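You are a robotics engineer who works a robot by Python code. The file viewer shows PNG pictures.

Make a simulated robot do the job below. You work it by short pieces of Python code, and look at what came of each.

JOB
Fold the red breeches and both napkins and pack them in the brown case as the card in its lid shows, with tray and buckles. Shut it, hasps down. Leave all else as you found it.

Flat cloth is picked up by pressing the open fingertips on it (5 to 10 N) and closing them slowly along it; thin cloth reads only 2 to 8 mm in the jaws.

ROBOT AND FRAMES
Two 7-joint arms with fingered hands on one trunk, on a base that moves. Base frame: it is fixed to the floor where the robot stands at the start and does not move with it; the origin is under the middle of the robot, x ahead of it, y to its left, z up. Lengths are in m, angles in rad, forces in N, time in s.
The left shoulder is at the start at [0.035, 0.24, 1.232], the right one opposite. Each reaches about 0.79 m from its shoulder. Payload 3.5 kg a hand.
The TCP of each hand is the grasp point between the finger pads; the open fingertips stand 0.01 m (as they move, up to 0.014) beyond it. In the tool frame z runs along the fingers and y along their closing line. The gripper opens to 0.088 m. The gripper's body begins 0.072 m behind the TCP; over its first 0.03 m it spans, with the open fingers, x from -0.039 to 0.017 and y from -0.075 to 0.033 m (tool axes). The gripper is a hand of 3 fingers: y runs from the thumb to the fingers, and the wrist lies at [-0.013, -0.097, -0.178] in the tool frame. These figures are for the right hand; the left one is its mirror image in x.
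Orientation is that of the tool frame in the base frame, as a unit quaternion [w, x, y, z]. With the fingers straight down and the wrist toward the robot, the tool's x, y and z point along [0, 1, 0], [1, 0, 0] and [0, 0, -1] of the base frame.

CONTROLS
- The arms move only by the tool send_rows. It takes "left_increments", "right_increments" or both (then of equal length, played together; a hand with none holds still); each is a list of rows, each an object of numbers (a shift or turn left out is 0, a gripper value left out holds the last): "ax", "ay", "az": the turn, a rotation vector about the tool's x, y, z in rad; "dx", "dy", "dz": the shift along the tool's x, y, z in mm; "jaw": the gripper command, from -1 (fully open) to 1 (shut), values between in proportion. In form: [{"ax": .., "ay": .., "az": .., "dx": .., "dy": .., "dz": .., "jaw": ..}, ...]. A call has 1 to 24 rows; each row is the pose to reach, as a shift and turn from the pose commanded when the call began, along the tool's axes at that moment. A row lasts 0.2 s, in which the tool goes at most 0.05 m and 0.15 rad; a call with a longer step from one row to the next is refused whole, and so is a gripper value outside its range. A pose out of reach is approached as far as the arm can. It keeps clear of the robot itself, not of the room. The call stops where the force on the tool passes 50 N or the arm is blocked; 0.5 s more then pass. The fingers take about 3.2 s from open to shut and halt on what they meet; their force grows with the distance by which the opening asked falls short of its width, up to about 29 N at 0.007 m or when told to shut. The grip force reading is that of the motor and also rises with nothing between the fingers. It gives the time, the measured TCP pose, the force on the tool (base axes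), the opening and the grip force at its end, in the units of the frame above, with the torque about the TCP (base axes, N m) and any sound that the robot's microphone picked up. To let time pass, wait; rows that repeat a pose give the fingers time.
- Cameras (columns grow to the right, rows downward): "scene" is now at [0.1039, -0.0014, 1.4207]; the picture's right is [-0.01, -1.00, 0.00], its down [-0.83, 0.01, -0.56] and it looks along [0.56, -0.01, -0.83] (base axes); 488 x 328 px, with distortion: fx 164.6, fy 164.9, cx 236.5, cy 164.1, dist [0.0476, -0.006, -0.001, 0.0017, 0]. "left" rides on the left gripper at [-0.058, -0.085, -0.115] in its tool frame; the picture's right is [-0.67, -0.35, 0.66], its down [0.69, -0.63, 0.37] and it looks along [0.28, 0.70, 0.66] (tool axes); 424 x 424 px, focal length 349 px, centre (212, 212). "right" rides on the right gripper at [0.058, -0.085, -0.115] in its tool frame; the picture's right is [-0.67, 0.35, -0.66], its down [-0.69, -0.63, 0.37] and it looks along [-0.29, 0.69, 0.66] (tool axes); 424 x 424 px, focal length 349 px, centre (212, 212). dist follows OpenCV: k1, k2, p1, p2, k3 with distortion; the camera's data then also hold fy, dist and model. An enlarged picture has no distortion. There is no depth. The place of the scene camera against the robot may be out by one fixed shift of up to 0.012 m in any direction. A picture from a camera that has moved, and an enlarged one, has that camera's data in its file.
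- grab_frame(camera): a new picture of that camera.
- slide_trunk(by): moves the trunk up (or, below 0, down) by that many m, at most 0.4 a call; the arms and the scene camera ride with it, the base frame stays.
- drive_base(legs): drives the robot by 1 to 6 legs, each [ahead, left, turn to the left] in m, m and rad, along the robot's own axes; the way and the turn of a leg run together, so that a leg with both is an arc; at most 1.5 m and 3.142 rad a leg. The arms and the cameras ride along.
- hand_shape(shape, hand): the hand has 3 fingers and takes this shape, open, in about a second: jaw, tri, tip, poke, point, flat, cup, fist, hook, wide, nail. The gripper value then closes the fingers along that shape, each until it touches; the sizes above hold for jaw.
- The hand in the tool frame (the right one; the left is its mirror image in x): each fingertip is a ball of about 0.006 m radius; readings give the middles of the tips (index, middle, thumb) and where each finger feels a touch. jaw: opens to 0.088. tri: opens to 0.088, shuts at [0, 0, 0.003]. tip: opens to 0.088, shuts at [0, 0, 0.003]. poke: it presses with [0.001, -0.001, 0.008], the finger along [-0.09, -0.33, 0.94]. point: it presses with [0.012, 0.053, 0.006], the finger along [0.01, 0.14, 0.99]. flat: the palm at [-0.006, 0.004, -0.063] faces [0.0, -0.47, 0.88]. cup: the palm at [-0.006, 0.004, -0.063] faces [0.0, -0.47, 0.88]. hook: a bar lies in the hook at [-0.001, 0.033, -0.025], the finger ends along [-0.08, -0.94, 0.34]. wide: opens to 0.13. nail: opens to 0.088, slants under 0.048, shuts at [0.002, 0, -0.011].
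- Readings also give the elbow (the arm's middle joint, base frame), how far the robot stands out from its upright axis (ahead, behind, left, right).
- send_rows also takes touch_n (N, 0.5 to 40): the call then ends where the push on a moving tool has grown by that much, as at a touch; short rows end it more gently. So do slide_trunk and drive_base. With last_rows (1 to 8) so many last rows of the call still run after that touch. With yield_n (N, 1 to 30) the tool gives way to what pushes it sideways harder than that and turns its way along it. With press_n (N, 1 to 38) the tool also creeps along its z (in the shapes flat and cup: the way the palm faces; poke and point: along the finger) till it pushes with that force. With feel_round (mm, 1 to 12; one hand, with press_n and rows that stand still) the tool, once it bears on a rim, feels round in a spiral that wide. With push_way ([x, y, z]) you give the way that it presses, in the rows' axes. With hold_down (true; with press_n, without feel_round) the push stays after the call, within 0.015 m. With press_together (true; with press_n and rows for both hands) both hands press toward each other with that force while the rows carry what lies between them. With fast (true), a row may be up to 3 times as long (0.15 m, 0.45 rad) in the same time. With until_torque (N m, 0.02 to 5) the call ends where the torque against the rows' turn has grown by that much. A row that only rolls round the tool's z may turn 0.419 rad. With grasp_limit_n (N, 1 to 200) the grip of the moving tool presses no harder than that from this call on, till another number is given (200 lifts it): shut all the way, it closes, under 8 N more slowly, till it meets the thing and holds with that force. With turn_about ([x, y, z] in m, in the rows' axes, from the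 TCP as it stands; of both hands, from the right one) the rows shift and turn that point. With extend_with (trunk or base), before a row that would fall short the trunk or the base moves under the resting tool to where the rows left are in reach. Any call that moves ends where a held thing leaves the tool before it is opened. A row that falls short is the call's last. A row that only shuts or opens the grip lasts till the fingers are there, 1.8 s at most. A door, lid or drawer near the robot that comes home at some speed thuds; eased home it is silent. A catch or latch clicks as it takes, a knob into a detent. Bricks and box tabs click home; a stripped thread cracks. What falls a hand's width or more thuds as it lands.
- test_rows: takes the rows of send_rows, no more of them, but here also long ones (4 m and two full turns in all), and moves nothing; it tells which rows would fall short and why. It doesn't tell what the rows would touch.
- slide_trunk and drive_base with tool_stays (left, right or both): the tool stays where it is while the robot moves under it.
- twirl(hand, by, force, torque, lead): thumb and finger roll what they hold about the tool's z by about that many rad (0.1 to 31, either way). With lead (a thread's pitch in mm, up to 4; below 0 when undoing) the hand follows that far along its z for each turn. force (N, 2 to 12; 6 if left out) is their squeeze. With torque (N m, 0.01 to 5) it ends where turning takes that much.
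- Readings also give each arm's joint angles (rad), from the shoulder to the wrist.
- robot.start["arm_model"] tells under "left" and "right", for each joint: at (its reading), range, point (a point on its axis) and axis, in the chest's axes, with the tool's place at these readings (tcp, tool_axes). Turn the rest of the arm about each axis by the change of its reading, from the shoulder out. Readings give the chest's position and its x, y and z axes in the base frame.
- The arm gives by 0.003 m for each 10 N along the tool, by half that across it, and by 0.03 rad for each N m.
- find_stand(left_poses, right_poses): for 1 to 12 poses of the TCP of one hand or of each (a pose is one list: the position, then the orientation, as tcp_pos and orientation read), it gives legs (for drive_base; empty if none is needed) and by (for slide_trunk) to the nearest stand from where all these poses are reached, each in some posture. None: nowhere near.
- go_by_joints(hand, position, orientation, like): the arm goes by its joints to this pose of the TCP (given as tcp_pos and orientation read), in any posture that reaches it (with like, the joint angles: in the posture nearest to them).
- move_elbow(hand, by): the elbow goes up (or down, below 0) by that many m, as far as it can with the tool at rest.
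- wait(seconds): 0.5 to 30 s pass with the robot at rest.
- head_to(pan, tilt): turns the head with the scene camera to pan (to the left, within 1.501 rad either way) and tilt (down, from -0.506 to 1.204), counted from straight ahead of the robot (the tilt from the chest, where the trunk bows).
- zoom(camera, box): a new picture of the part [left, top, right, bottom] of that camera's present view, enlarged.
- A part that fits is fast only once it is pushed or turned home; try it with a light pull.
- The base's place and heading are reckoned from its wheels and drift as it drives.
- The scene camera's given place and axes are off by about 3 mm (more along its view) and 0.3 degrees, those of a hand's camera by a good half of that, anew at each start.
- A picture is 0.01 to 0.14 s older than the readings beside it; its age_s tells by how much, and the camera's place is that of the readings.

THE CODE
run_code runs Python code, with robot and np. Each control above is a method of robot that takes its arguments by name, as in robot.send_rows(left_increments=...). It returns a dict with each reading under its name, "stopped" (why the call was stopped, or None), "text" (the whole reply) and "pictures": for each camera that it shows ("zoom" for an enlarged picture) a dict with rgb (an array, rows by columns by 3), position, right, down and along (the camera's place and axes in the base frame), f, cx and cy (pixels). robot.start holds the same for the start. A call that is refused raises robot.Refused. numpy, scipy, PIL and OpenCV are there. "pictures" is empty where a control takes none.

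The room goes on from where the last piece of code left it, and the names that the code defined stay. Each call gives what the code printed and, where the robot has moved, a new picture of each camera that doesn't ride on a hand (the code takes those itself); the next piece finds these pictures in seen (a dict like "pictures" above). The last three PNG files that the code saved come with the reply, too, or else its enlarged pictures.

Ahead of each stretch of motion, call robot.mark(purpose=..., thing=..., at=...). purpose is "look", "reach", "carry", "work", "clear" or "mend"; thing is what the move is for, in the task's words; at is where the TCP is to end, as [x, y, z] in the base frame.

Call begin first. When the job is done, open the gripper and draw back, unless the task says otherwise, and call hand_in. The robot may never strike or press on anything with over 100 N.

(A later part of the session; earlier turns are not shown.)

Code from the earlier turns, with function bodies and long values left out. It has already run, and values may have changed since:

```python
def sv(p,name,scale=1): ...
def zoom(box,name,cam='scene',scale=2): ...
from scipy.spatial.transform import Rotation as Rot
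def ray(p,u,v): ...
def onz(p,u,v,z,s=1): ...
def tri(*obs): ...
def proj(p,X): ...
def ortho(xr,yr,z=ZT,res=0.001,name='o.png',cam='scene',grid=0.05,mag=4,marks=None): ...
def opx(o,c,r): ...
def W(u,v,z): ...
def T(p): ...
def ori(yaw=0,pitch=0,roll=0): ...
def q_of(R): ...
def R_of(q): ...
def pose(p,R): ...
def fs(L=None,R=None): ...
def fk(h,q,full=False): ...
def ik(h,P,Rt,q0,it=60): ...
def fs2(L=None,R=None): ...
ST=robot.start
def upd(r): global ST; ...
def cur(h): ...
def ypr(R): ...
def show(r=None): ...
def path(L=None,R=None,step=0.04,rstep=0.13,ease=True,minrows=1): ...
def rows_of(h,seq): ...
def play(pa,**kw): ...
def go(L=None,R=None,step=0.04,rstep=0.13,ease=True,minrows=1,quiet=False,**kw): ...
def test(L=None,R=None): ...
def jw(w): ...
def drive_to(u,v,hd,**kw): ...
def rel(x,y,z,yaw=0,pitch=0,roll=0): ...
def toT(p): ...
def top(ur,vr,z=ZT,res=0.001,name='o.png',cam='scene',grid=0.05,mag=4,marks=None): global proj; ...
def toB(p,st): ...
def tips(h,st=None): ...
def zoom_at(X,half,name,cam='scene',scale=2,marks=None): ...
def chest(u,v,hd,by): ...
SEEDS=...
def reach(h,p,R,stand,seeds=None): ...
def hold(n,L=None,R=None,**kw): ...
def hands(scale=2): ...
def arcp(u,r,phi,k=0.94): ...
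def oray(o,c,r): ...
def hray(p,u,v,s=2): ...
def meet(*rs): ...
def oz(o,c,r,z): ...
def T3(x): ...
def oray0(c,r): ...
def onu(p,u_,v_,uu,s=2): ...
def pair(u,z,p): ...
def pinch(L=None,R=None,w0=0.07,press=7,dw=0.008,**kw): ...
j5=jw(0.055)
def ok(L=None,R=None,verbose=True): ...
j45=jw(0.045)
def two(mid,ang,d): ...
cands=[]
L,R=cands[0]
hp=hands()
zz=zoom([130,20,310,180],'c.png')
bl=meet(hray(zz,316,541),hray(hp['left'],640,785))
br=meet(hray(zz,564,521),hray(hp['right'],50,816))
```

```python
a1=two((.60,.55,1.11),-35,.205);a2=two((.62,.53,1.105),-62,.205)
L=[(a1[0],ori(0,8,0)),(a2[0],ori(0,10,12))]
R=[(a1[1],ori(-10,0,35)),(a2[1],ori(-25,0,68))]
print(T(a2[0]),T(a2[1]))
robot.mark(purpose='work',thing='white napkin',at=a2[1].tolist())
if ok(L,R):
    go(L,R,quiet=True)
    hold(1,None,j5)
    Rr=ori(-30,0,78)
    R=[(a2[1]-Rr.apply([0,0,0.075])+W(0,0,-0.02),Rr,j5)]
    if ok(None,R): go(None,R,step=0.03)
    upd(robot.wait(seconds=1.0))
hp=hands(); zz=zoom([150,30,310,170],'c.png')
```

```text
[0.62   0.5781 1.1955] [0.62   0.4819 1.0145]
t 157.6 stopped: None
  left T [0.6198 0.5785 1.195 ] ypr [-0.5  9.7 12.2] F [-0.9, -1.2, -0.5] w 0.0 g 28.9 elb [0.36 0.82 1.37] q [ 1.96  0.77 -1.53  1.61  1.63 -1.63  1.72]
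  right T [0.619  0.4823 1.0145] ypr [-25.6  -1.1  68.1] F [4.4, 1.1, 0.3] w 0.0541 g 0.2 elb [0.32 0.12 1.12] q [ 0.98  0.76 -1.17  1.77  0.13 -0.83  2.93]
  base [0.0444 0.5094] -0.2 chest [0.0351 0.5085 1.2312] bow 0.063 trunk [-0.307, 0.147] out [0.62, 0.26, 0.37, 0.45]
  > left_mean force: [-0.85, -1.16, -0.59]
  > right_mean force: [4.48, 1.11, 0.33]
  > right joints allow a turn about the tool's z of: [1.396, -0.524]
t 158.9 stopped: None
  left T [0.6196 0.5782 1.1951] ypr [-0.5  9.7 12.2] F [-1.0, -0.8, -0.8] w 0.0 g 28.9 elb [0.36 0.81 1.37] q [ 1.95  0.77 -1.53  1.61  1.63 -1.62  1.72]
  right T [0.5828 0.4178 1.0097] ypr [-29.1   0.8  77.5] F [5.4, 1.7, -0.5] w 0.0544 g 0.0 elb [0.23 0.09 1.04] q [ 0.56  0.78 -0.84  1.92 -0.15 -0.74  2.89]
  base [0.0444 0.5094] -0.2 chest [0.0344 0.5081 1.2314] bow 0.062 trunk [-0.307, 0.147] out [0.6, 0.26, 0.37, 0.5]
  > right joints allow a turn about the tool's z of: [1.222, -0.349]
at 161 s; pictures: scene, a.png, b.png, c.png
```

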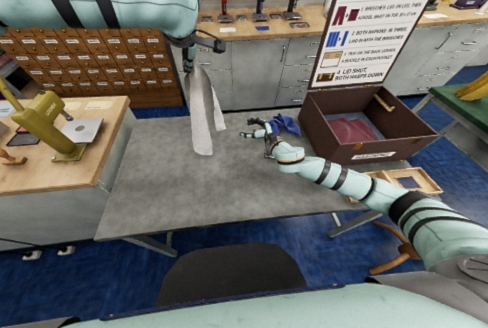

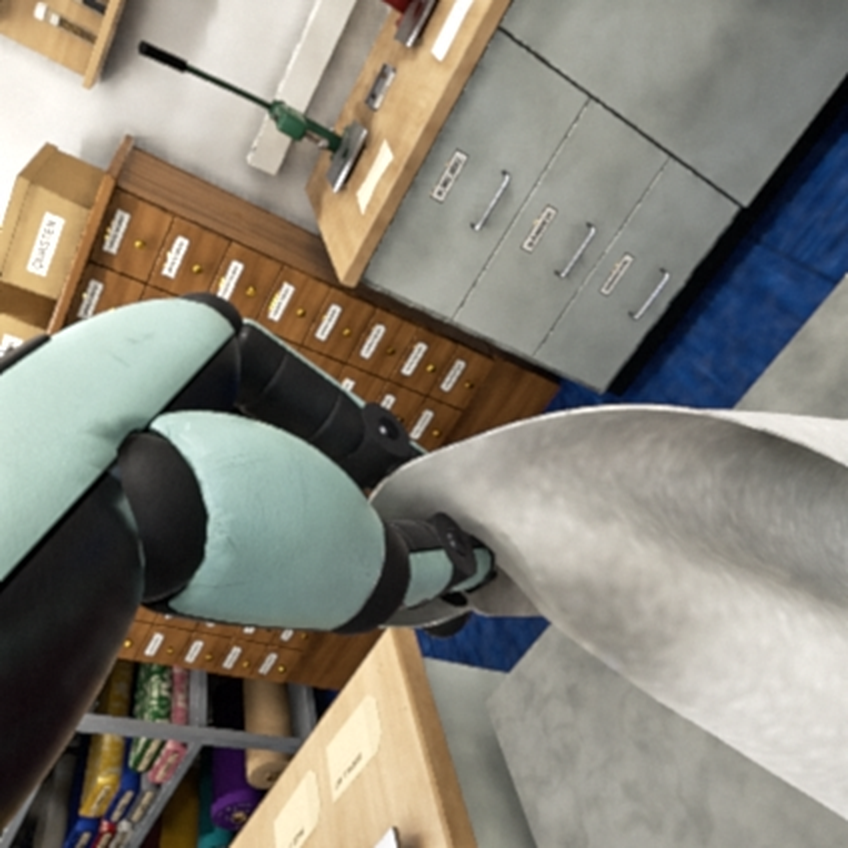

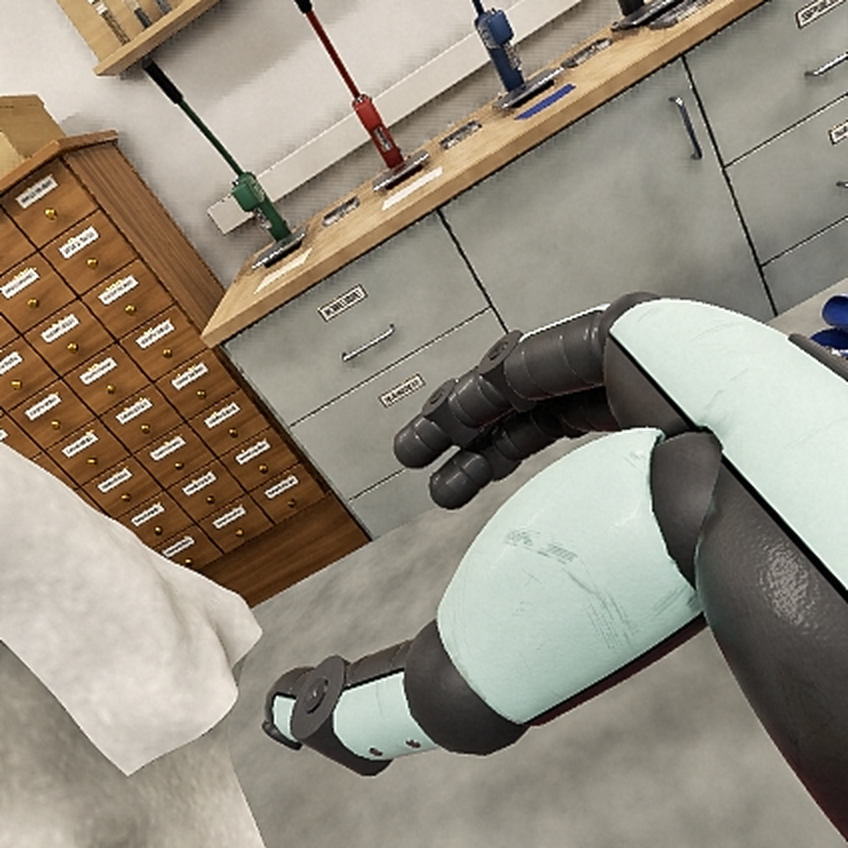

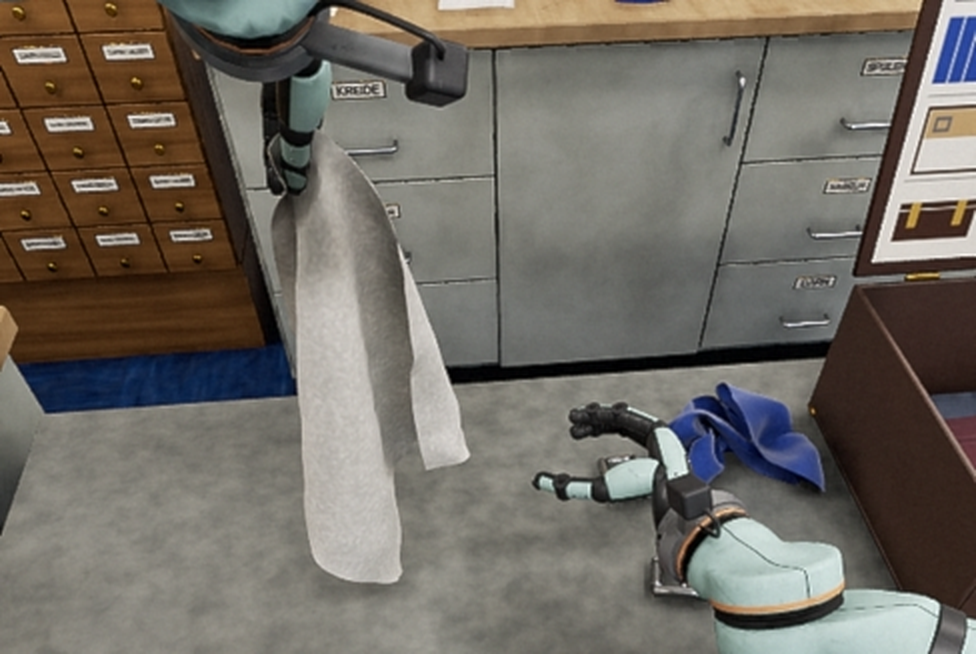

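```python
c=meet(hray(zz,425,470),hray(hp['right'],128,775));e2=meet(hray(zz,468,458),hray(hp['right'],262,632));print(c,e2)
za=zoom_at(W(*c[0]),25,'a.png')
```

```text
(array([0.6017, 0.5243, 0.9817]), [0.0044, 0.0044]) (array([0.6334, 0.4885, 0.972 ]), [0.0035, 0.0035])
at 164 s; pictures: a.png
```

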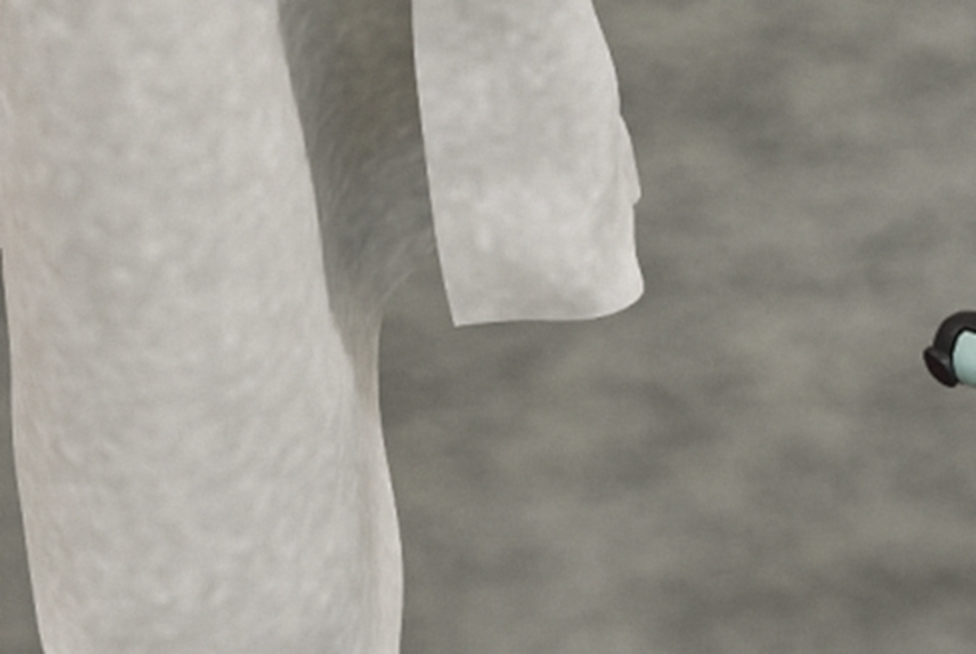

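```python
for lp,ly,rp,ry in [((.63,.53,1.20),55,(.54,.46,.995),-72),((.63,.52,1.20),60,(.54,.45,.995),-60),((.62,.50,1.20),65,(.54,.43,.995),-50)]:
    L=[(W(*lp),ori(ly,10,12))];R=[(W(*rp),ori(ry,0,85),j45)]
    print(ok(L,R), ok(L+L,R+[(W(rp[0]+.13,rp[1]+.03,.995),ori(ry,0,88))]))
```

```text
NOT OK: right hand would fall short: row 10, 11, 12, 13 (row 10: the arm would meet the robot's body; short by 0.025 m and 0.017 rad; another posture of the arm reaches the last pose; with extend_with the robot looks for a place from which the rows are in reach)
True False
  NOT OK: left hand would fall short: row 9, 10 (row 9: the arm would meet the robot's body; short by 0.005 m and 0.087 rad; no clear posture reaches the last pose from here; it does with the base 0.1 m ahead and 0.0 to the left; it does with the tool turned by [0.035, -0.506, -0.14] rad about the base axes; with extend_with the robot loo
  NOT OK: left hand would fall short: row 9, 10, 11, 12, 13, 14 (row 9: the arm would meet the robot's body; short by 0.002 m and 0.105 rad; no clear posture reaches the last pose from here; it does with the base 0.1 m ahead and 0.0 to the left; it does with the tool turned by [0.035, -0.506, -0.14] rad about the base axes; with extend_wi
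False False
  NOT OK: left hand would fall short: row 8, 9, 10 (row 8: the arm would meet the robot's body; short by 0.006 m and 0.087 rad; no clear posture reaches the last pose from here; it does with the base 0.071 m ahead and -0.071 to the left; it does with the tool turned by [-0.297, -0.419, -0.087] rad about the base axes; with extend_with the
  NOT OK: left hand would fall short: row 9, 10, 11, 12, 13, 14, 15 (row 9: the arm would meet the robot's body; short by 0.004 m and 0.122 rad; no clear posture reaches the last pose from here; it does with the base 0.071 m ahead and -0.071 to the left; it does with the tool turned by [-0.297, -0.419, -0.087] rad about the base axes; wit
False False
at 165 s; pictures: scene
```

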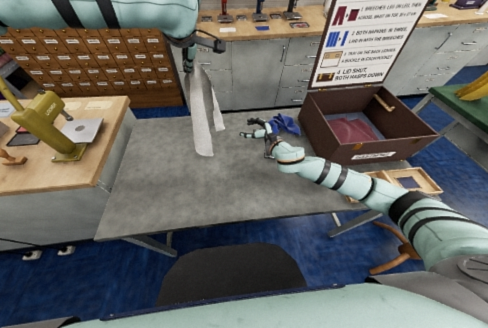

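```python
relc=np.array([-0.018,-0.054,-0.213])
res=[]
for lp in[(.62,.54,1.20),(.60,.52,1.22),(.62,.50,1.22),(.60,.55,1.23)]:
  for ly in(50,60):
    L=[(W(*lp),ori(ly,10,12))]
    if not ok(L,None,False): print(lp,ly,'left no');continue
    cp=np.array(lp)+Rot.from_euler('z',np.radians(ly)).apply(relc)+[0.017,0.003,0.018]
    for ry in(-55,-70):
        Rg=ori(ry,0,86);pg=W(*cp)
        g=ok(L+L,[(pg-Rg.apply([0,0,0.11]),Rg,j45),(pg,Rg,j45)],False);print(lp,ly,ry,cp.round(3),g)
```

```text
(0.62, 0.54, 1.2) 50 -55 [0.667 0.495 1.005] True
(0.62, 0.54, 1.2) 50 -70 [0.667 0.495 1.005] False
(0.62, 0.54, 1.2) 60 -55 [0.675 0.5   1.005] True
(0.62, 0.54, 1.2) 60 -70 [0.675 0.5   1.005] False
(0.6, 0.52, 1.22) 50 -55 [0.647 0.475 1.025] True
(0.6, 0.52, 1.22) 50 -70 [0.647 0.475 1.025] False
(0.6, 0.52, 1.22) 60 -55 [0.655 0.48  1.025] True
(0.6, 0.52, 1.22) 60 -70 [0.655 0.48  1.025] False
(0.62, 0.5, 1.22) 50 left no
(0.62, 0.5, 1.22) 60 left no
(0.6, 0.55, 1.23) 50 -55 [0.647 0.505 1.035] True
(0.6, 0.55, 1.23) 50 -70 [0.647 0.505 1.035] False
(0.6, 0.55, 1.23) 60 -55 [0.655 0.51  1.035] True
(0.6, 0.55, 1.23) 60 -70 [0.655 0.51  1.035] False
at 165 s; pictures: scene
```

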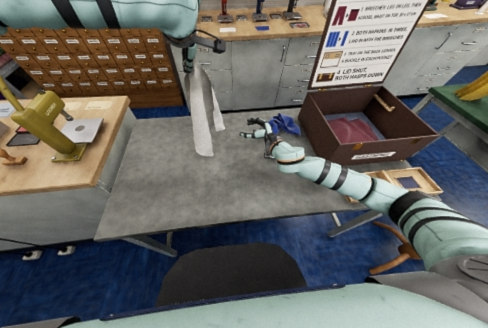

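```python
Rg=ori(-57,0,86);pg=W(.655,.48,1.025)
L=[(W(.60,.52,1.22),ori(60,10,12))];R=[(pg-Rg.apply([0,0,0.10]),Rg,j45)]
robot.mark(purpose='reach',thing='white napkin',at=pg.tolist())
if ok(L,R):
    go(L,R); upd(robot.wait(seconds=1.5))
hp=hands(); zz=zoom([180,50,300,150],'c.png')
```

```text
t 168.9 stopped: None
  left T [0.6011 0.5194 1.2206] ypr [60.4 10.2 12. ] F [-0.4, -0.9, -0.2] w 0.0 g 28.3 elb [0.34 0.59 1.33] q [ 2.04  0.   -1.49  0.41  2.36 -2.74  2.73]
  right T [0.5716 0.4253 1.0322] ypr [-59.3  -2.2  86.1] F [6.8, 2.5, -1.1] w 0.0442 g 0.1 elb [0.16 0.23 0.94] q [ 0.26  0.18 -0.57  1.94 -0.57 -1.07  2.8 ]
  base [0.0444 0.5094] -0.2 chest [0.034  0.5078 1.2324] bow 0.061 trunk [-0.307, 0.147] out [0.6, 0.26, 0.31, 0.34]
  > left joints allow a turn about the tool's z of: [2.618, 0.0]
  > right joints allow a turn about the tool's z of: [0.698, -4.712]
at 172 s; pictures: scene, a.png, b.png, c.png
```

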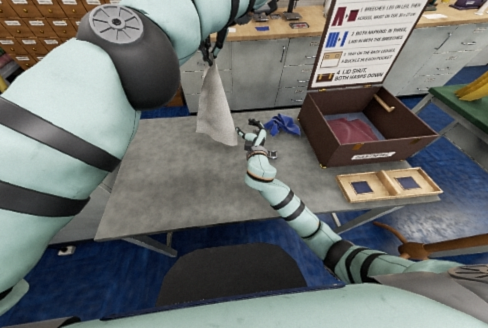

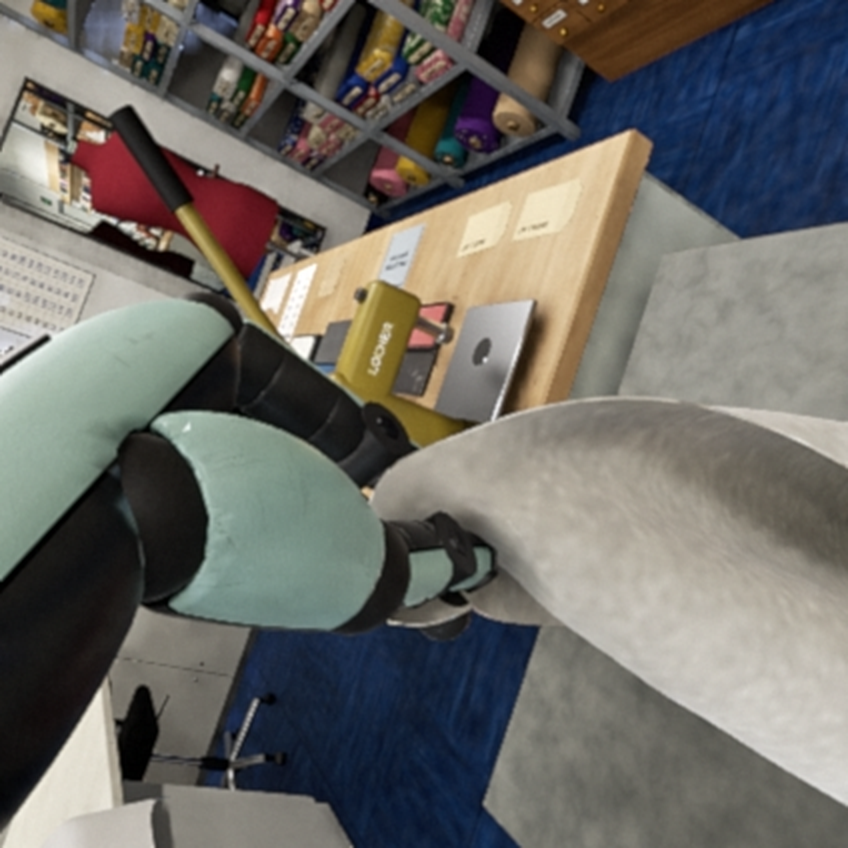

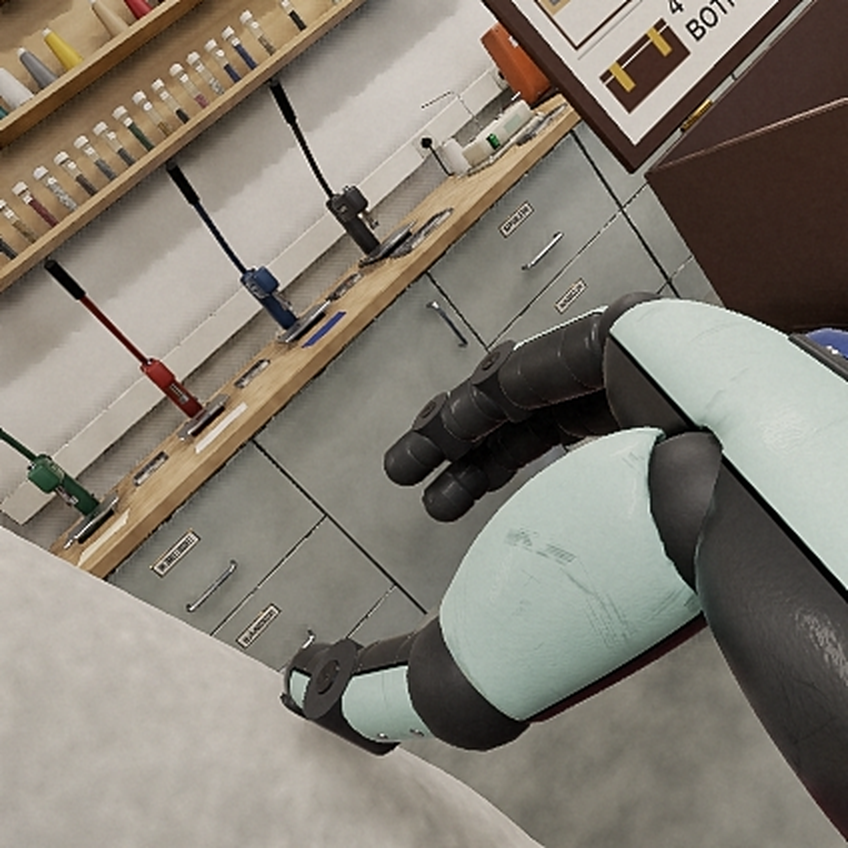

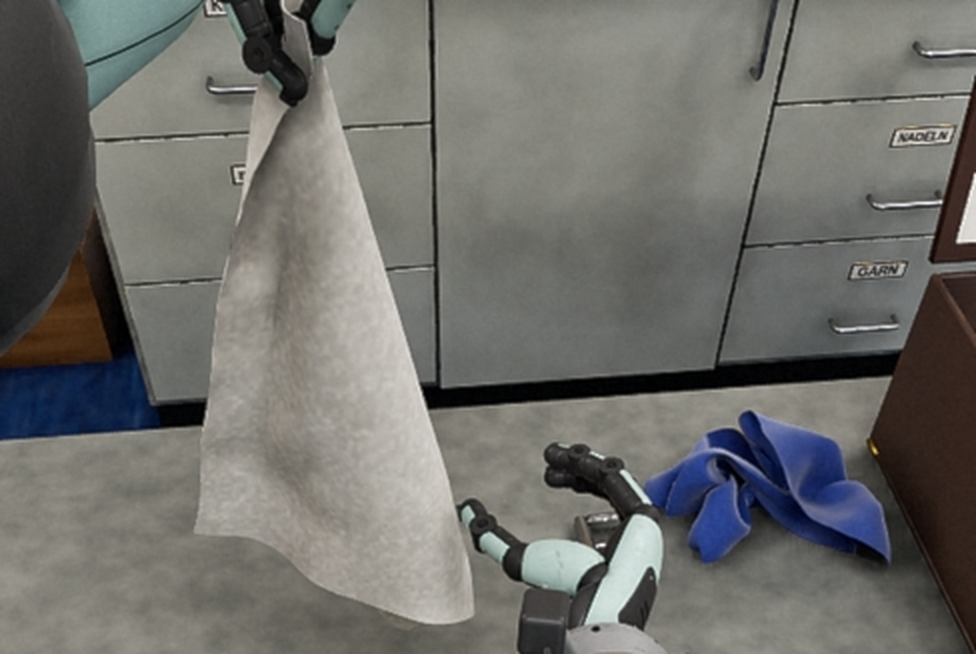

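```python
L=[(W(.635,.545,1.22),ori(25,10,12))]
robot.mark(purpose='mend',thing='white napkin',at=L[0][0].tolist())
if ok(L):
    go(L,rstep=0.1); upd(robot.wait(seconds=1.5))
hp=hands(); zz=zoom([180,50,300,150],'c.png')
```

```text
t 174.3 stopped: None
  left T [0.6342 0.5455 1.2195] ypr [24.7  9.7 11.6] F [-0.8, -1.3, 0.7] w 0.0 g 29.2 elb [0.38 0.72 1.34] q [ 1.9   0.44 -1.31  1.16  1.8  -2.22  2.14]
  right T [0.5716 0.426  1.0323] ypr [-59.3  -2.2  86.1] F [5.3, 4.1, -2.5] w 0.0442 g 0.0 elb [0.16 0.23 0.94] q [ 0.26  0.18 -0.57  1.94 -0.57 -1.07  2.8 ]
  base [0.0444 0.5094] -0.2 chest [0.0341 0.5085 1.2327] bow 0.061 trunk [-0.307, 0.147] out [0.62, 0.26, 0.3, 0.34]
  > left joints allow a turn about the tool's z of: [1.92, -0.698]
at 176 s; pictures: scene, a.png, b.png, c.png
```

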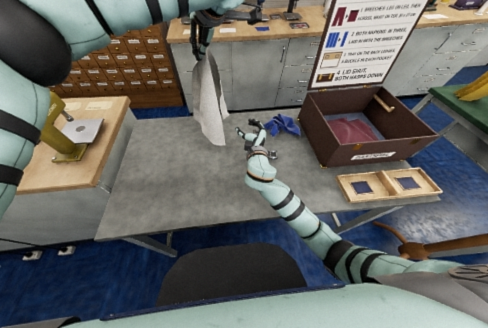

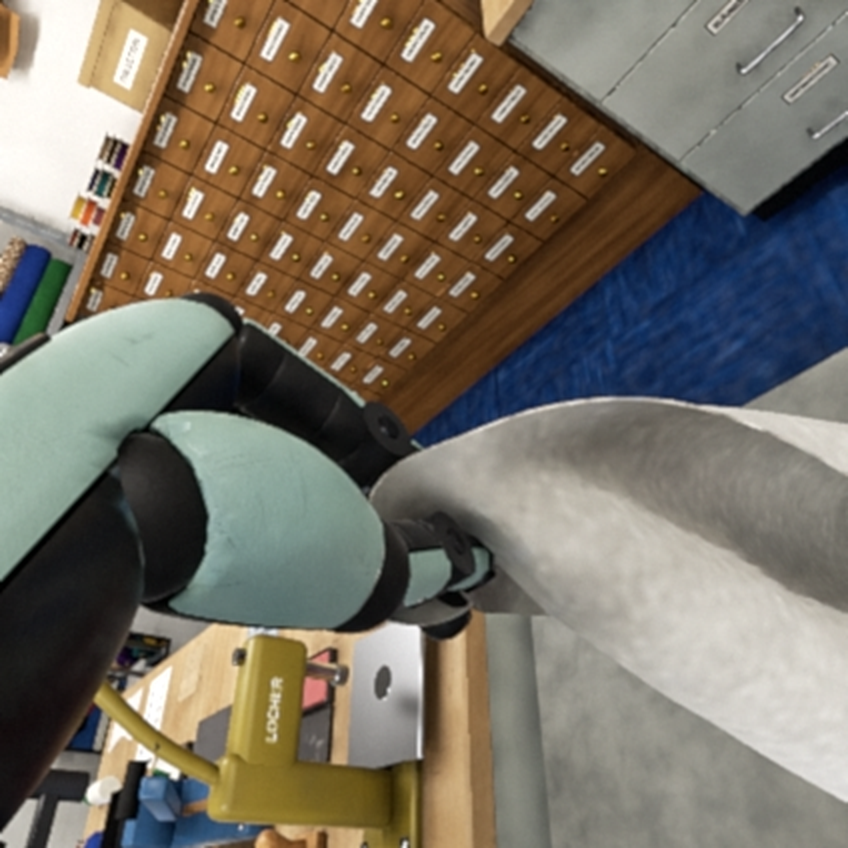

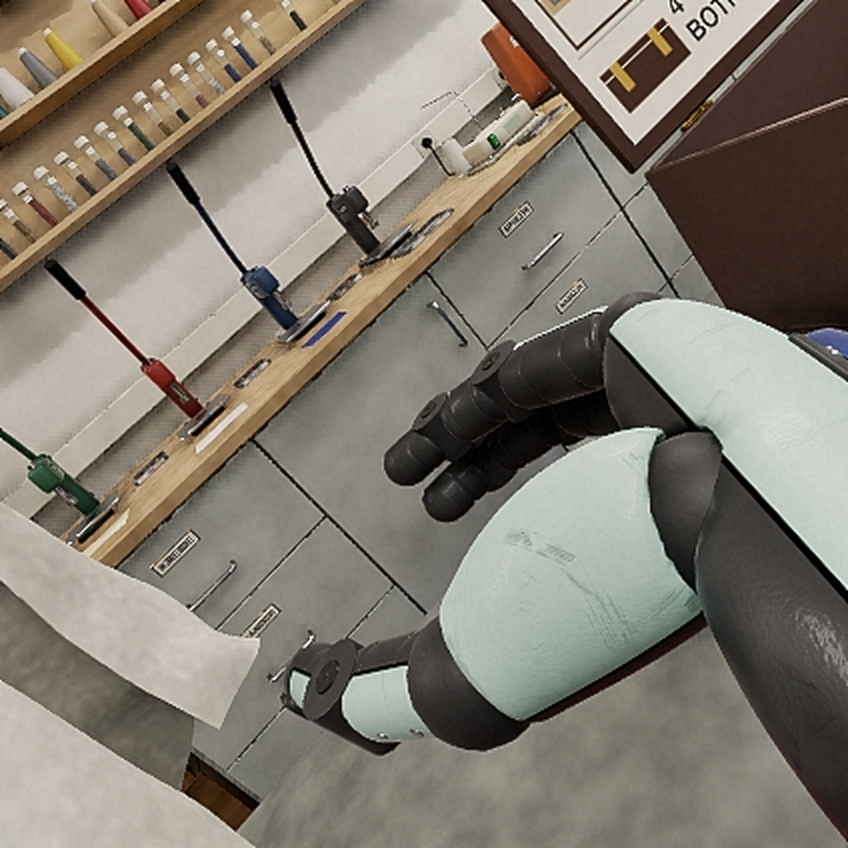

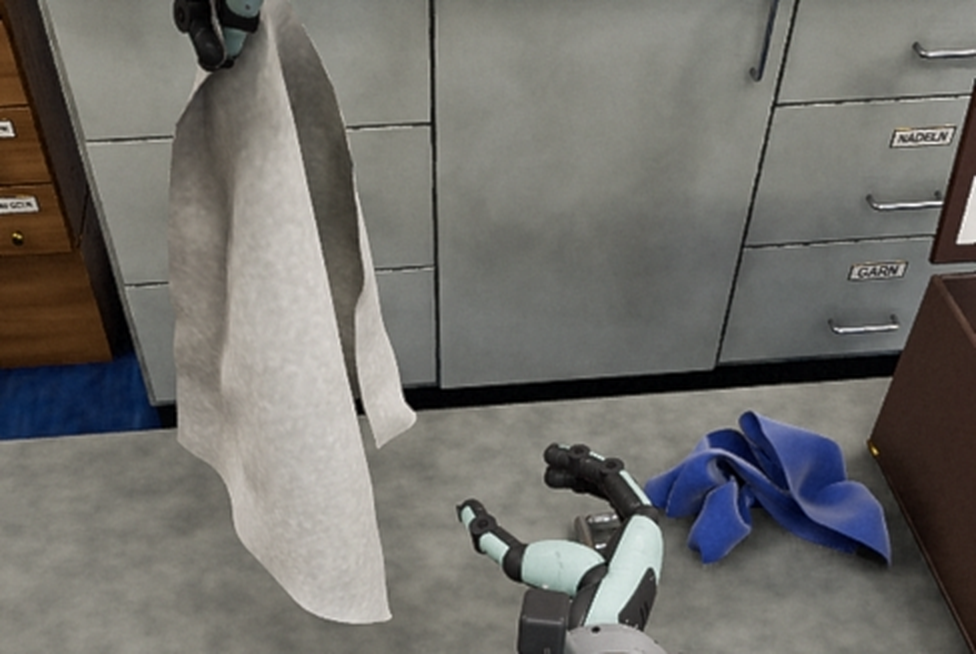

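```python
c=meet(hray(zz,378,449),hray(hp['right'],221,730));e2=meet(hray(zz,416,418),hray(hp['right'],260,640));print(c,e2)
hp=hands(); zz=zoom([180,50,300,150],'c.png')
```

```text
(array([0.6578, 0.4968, 0.9961]), [0.0012, 0.0012]) (array([0.6834, 0.4725, 0.9967]), [0.0006, 0.0006])
at 176 s; pictures: a.png, b.png, c.png
```

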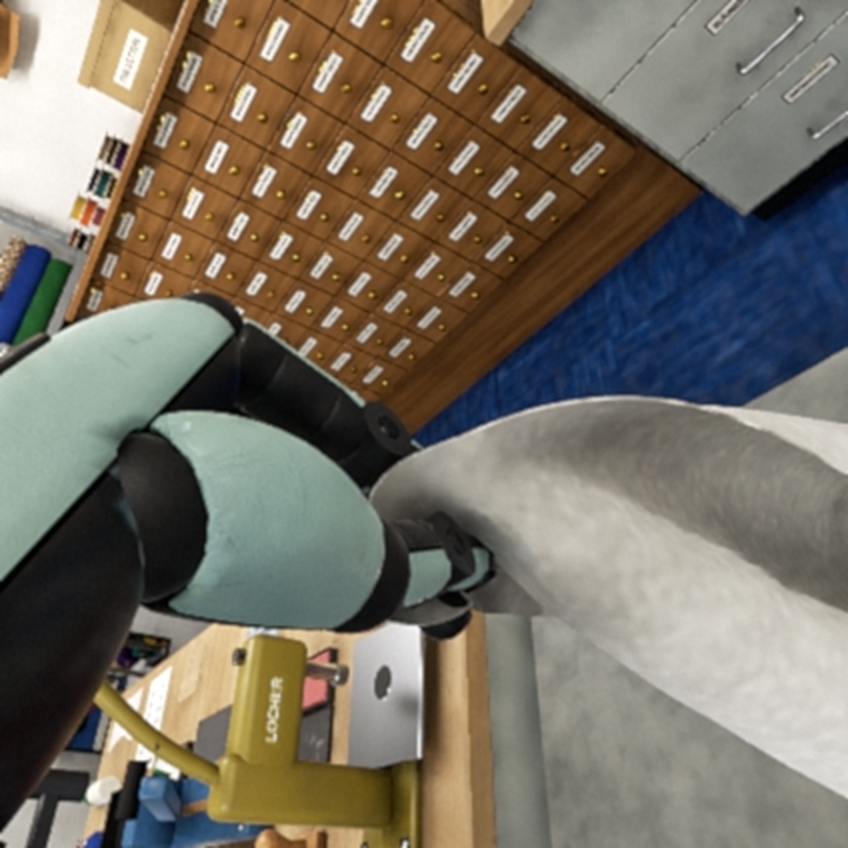

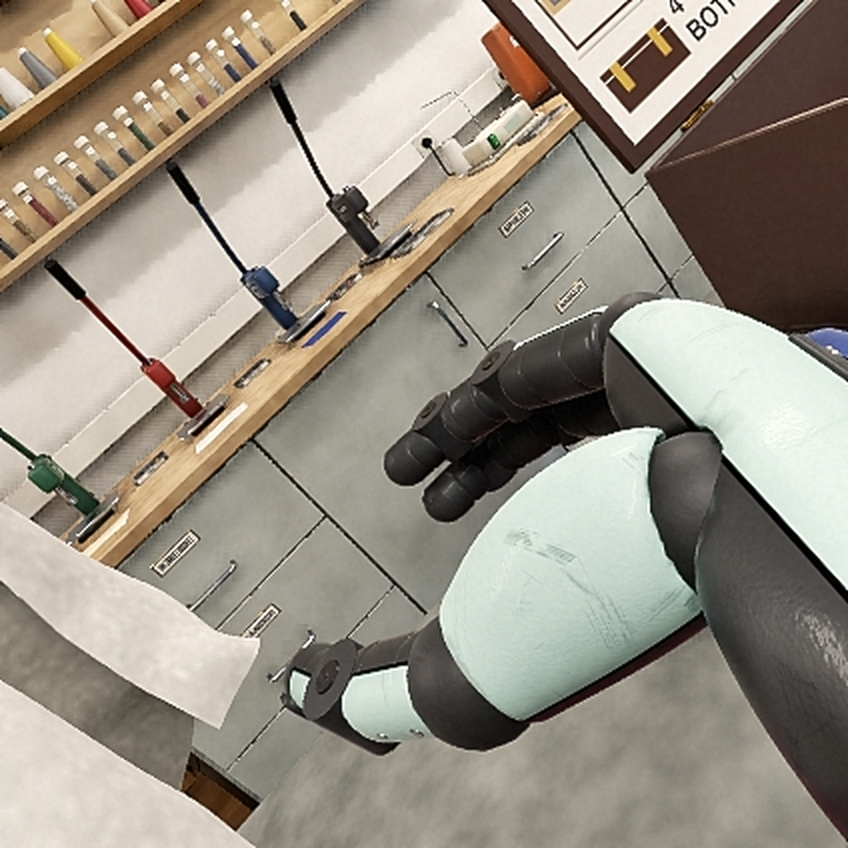

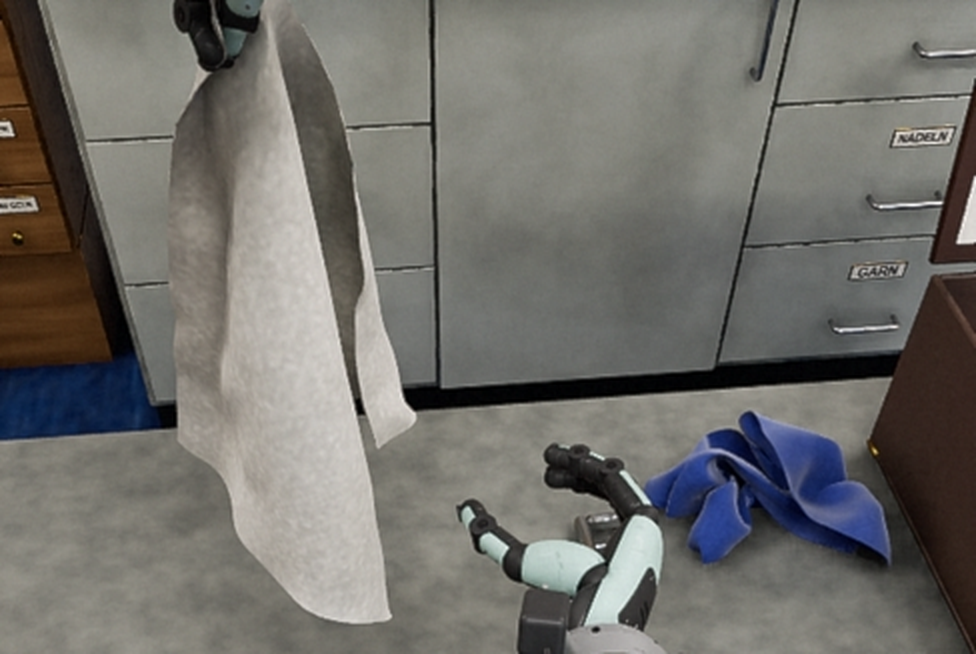

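```python
def plane(p,a,b):
    o,d1=hray(p,*a);_,d2=hray(p,*b);n=np.cross(d1,d2);return o,n/np.linalg.norm(n)
def line_at_z(pl1,pl2,z):
    A=np.array([pl1[1],pl2[1],[0,0,1]]);b=np.array([pl1[1]@pl1[0],pl2[1]@pl2[0],z]);return np.linalg.solve(A,b).round(3)
p1=plane(zz,(345,350),(388,570));p2=plane(hp['right'],(0,680),(230,830))
for z_ in(1.05,1.0,0.96): print(line_at_z(p1,p2,z_))
for v0 in(0.51,0.6,0.66):
  for ry in(-70,-85,-100):
    print(v0,ry,reach('right',W(.67,.49,1.014),ori(ry,0,88),(0.0444,v0,0,0),SEEDS+[np.array(ST['right_joint angles']),np.array([0.88,0.02,-0.9,1.02,1.74,1.67,-0.47])]))
```

```text
[0.61  0.504 1.05 ]
[0.603 0.5   1.   ]
[0.597 0.496 0.96 ]
0.51 -70 (0.7, np.float64(0.517), 0.53, 0.084, array([0.3 , 0.29, 1.02]), array([ 0.83,  0.12, -0.91,  1.23,  1.83,  1.54, -0.5 ]))
0.51 -85 (np.float64(0.65), np.float64(0.554), 0.35, 0.062, array([0.31, 0.35, 1.05]), array([ 0.93, -0.06, -0.87,  0.95,  1.66,  1.83, -0.55]))
0.51 -100 None
0.6 -70 (0.7, np.float64(0.48), 0.77, 0.12, array([0.28, 0.3 , 1.02]), array([ 0.72,  0.36, -0.87,  1.46,  1.93,  1.47, -0.49]))
0.6 -85 (0.7, np.float64(0.511), 0.6, 0.095, array([0.3 , 0.35, 1.02]), array([ 0.79,  0.2 , -0.84,  1.28,  1.72,  1.78, -0.61]))
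0.6 -100 (0.7, np.float64(0.553), 0.43, 0.074, array([0.31, 0.41, 1.04]), array([ 0.91,  0.02, -0.8 ,  0.96,  1.54,  2.06, -0.67]))
0.66 -70 (0.7, np.float64(0.464), 0.86, 0.144, array([0.27, 0.31, 1.02]), array([ 0.67,  0.52, -0.83,  1.55,  2.01,  1.39, -0.44]))
0.66 -85 (0.7, np.float64(0.489), 0.75, 0.118, array([0.28, 0.36, 1.02]), array([ 0.72,  0.35, -0.8 ,  1.41,  1.79,  1.71, -0.59]))
0.66 -100 (0.7, np.float64(0.527), 0.59, 0.096, array([0.3 , 0.42, 1.03]), array([ 0.82,  0.19, -0.78,  1.16,  1.59,  2.02, -0.7 ]))
at 176 s; pictures: none, as the robot has not moved
```

```python
j5=jw(0.05)
for ry in(-66,-62,-58):
    Rg=ori(ry,0,88);pg=W(.672,.485,1.015)
    R=[(pg-Rg.apply([0,0,0.045]),Rg,j5),(pg,Rg,j5)]
    if ok(None,R): break
print(ry)
robot.mark(purpose='reach',thing='white napkin',at=pg.tolist())
go(None,R,step=0.025)
hp=hands(); zz=zoom_at(pg,30,'c.png')
```

```text
NOT OK: right hand would fall short: row 3, 4 (row 3: the arm would meet the robot's body; short by 0.005 m and 0.0 rad; another posture of the arm reaches the last pose; with extend_with the robot looks for a place from which the rows are in reach)
-62
t 178.1 stopped: None
  left T [0.6342 0.5459 1.2196] ypr [24.8  9.7 11.7] F [-1.2, -1.6, 0.6] w 0.0 g 29.1 elb [0.38 0.72 1.34] q [ 1.9   0.44 -1.31  1.16  1.8  -2.23  2.14]
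  right T [0.6723 0.4854 1.0152] ypr [-64.5  -2.6  88. ] F [5.3, 3.1, -2.4] w 0.049 g 0.2 elb [0.23 0.33 0.98] q [ 0.53 -0.13 -0.39  1.34 -0.97 -0.89  3.  ]
  base [0.0444 0.5094] -0.2 chest [0.0349 0.5089 1.2316] bow 0.062 trunk [-0.307, 0.147] out [0.66, 0.26, 0.3, 0.31]
  > right joints allow a turn about the tool's z of: [0.0, 0.0]
at 179 s; pictures: scene, a.png, b.png, c.png
```

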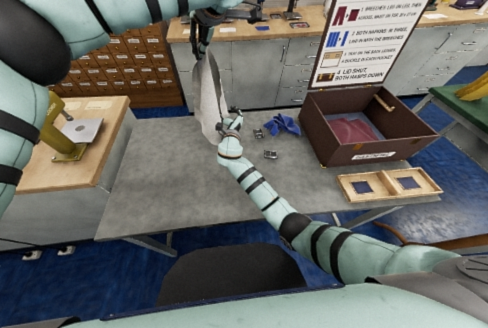

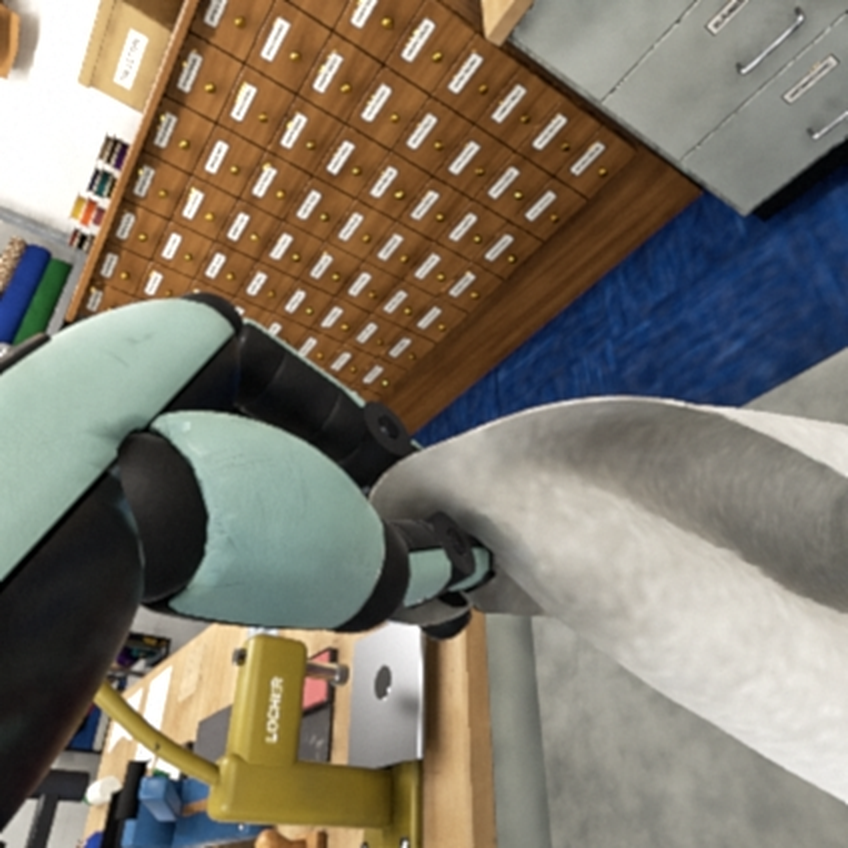

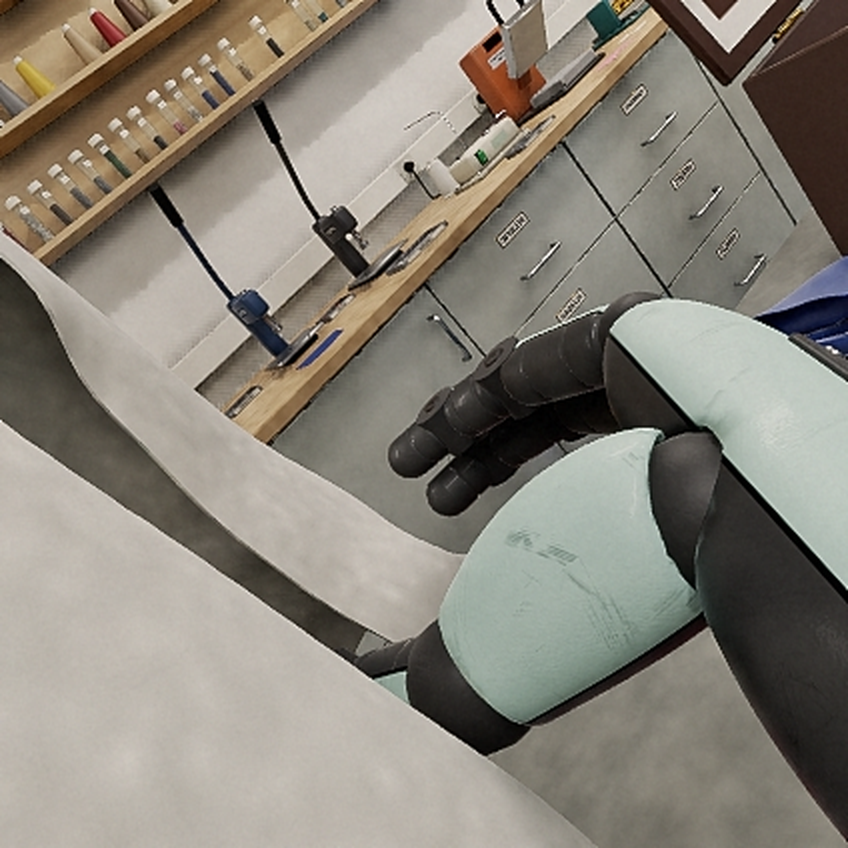

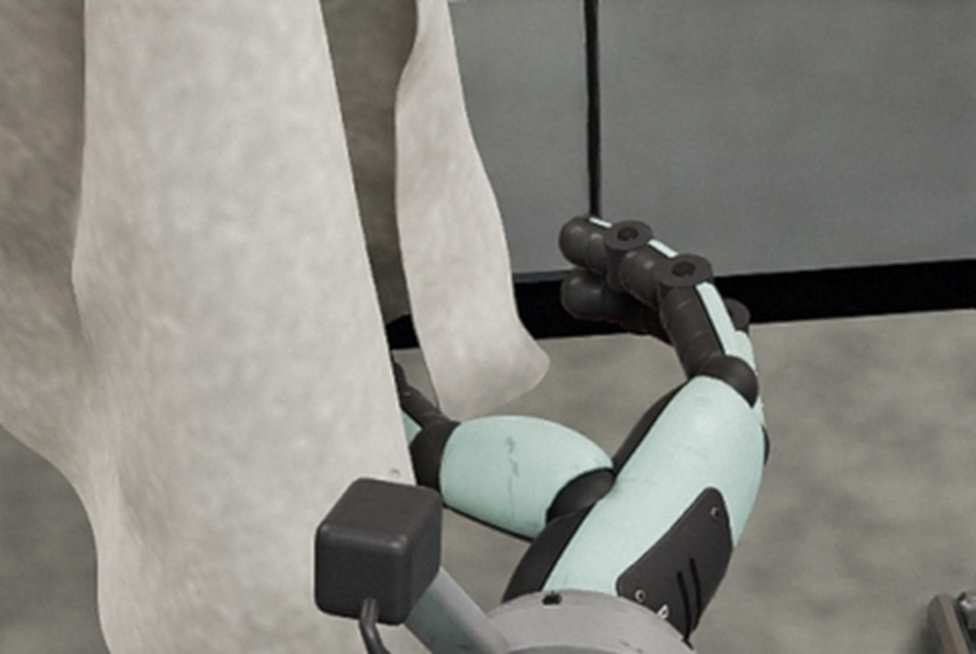

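```python
robot.mark(purpose='work',thing='white napkin',at=W(.58,.46,1.11).tolist())
hold(2,None,1.0)
print(ST['right_fingertips'],np.linalg.norm(cur('left')[0]-cur('right')[0]))
hp=hands(); zz=zoom_at(pg,30,'c.png')
a1=two((.64,.53,1.115),-50,.21);a2=two((.61,.55,1.11),-25,.21);a3=two((.58,.57,1.10),0,.21)
L=[(a1[0],ori(15,8,6)),(a2[0],ori(5,6,0)),(a3[0],ori(0,5,-10))]
R=[(a1[1],ori(-35,0,70)),(a2[1],ori(-10,0,40)),(a3[1],ori(0,5,10))]
print(ok(L,R))
```

```text
t 182.3 stopped: None
  left T [0.6343 0.5461 1.2195] ypr [24.8  9.7 11.7] F [-1.2, -1.7, 0.6] w 0.0 g 29.0 elb [0.38 0.72 1.34] q [ 1.9   0.44 -1.31  1.16  1.8  -2.23  2.14]
  right T [0.6723 0.4846 1.0152] ypr [-64.5  -2.6  88. ] F [5.8, 3.0, -1.9] w 0.0 g 28.8 elb [0.23 0.33 0.98] q [ 0.53 -0.13 -0.39  1.35 -0.97 -0.89  3.  ]
  base [0.0444 0.5094] -0.2 chest [0.0348 0.5091 1.2316] bow 0.062 trunk [-0.307, 0.147] out [0.64, 0.26, 0.3, 0.31]
  > left_mean force: [-1.19, -1.57, 0.68]
  > right_mean force: [5.34, 3.05, -2.29]
  > right joints allow a turn about the tool's z of: [0.0, -0.175]
[[0.0051, 0.0013, 0.0038], [-0.0088, -0.0009, 0.0036], [-0.0001, -0.0041, 0.0032]] 0.2167210649660064
True
at 183 s; pictures: scene, a.png, b.png, c.png
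```

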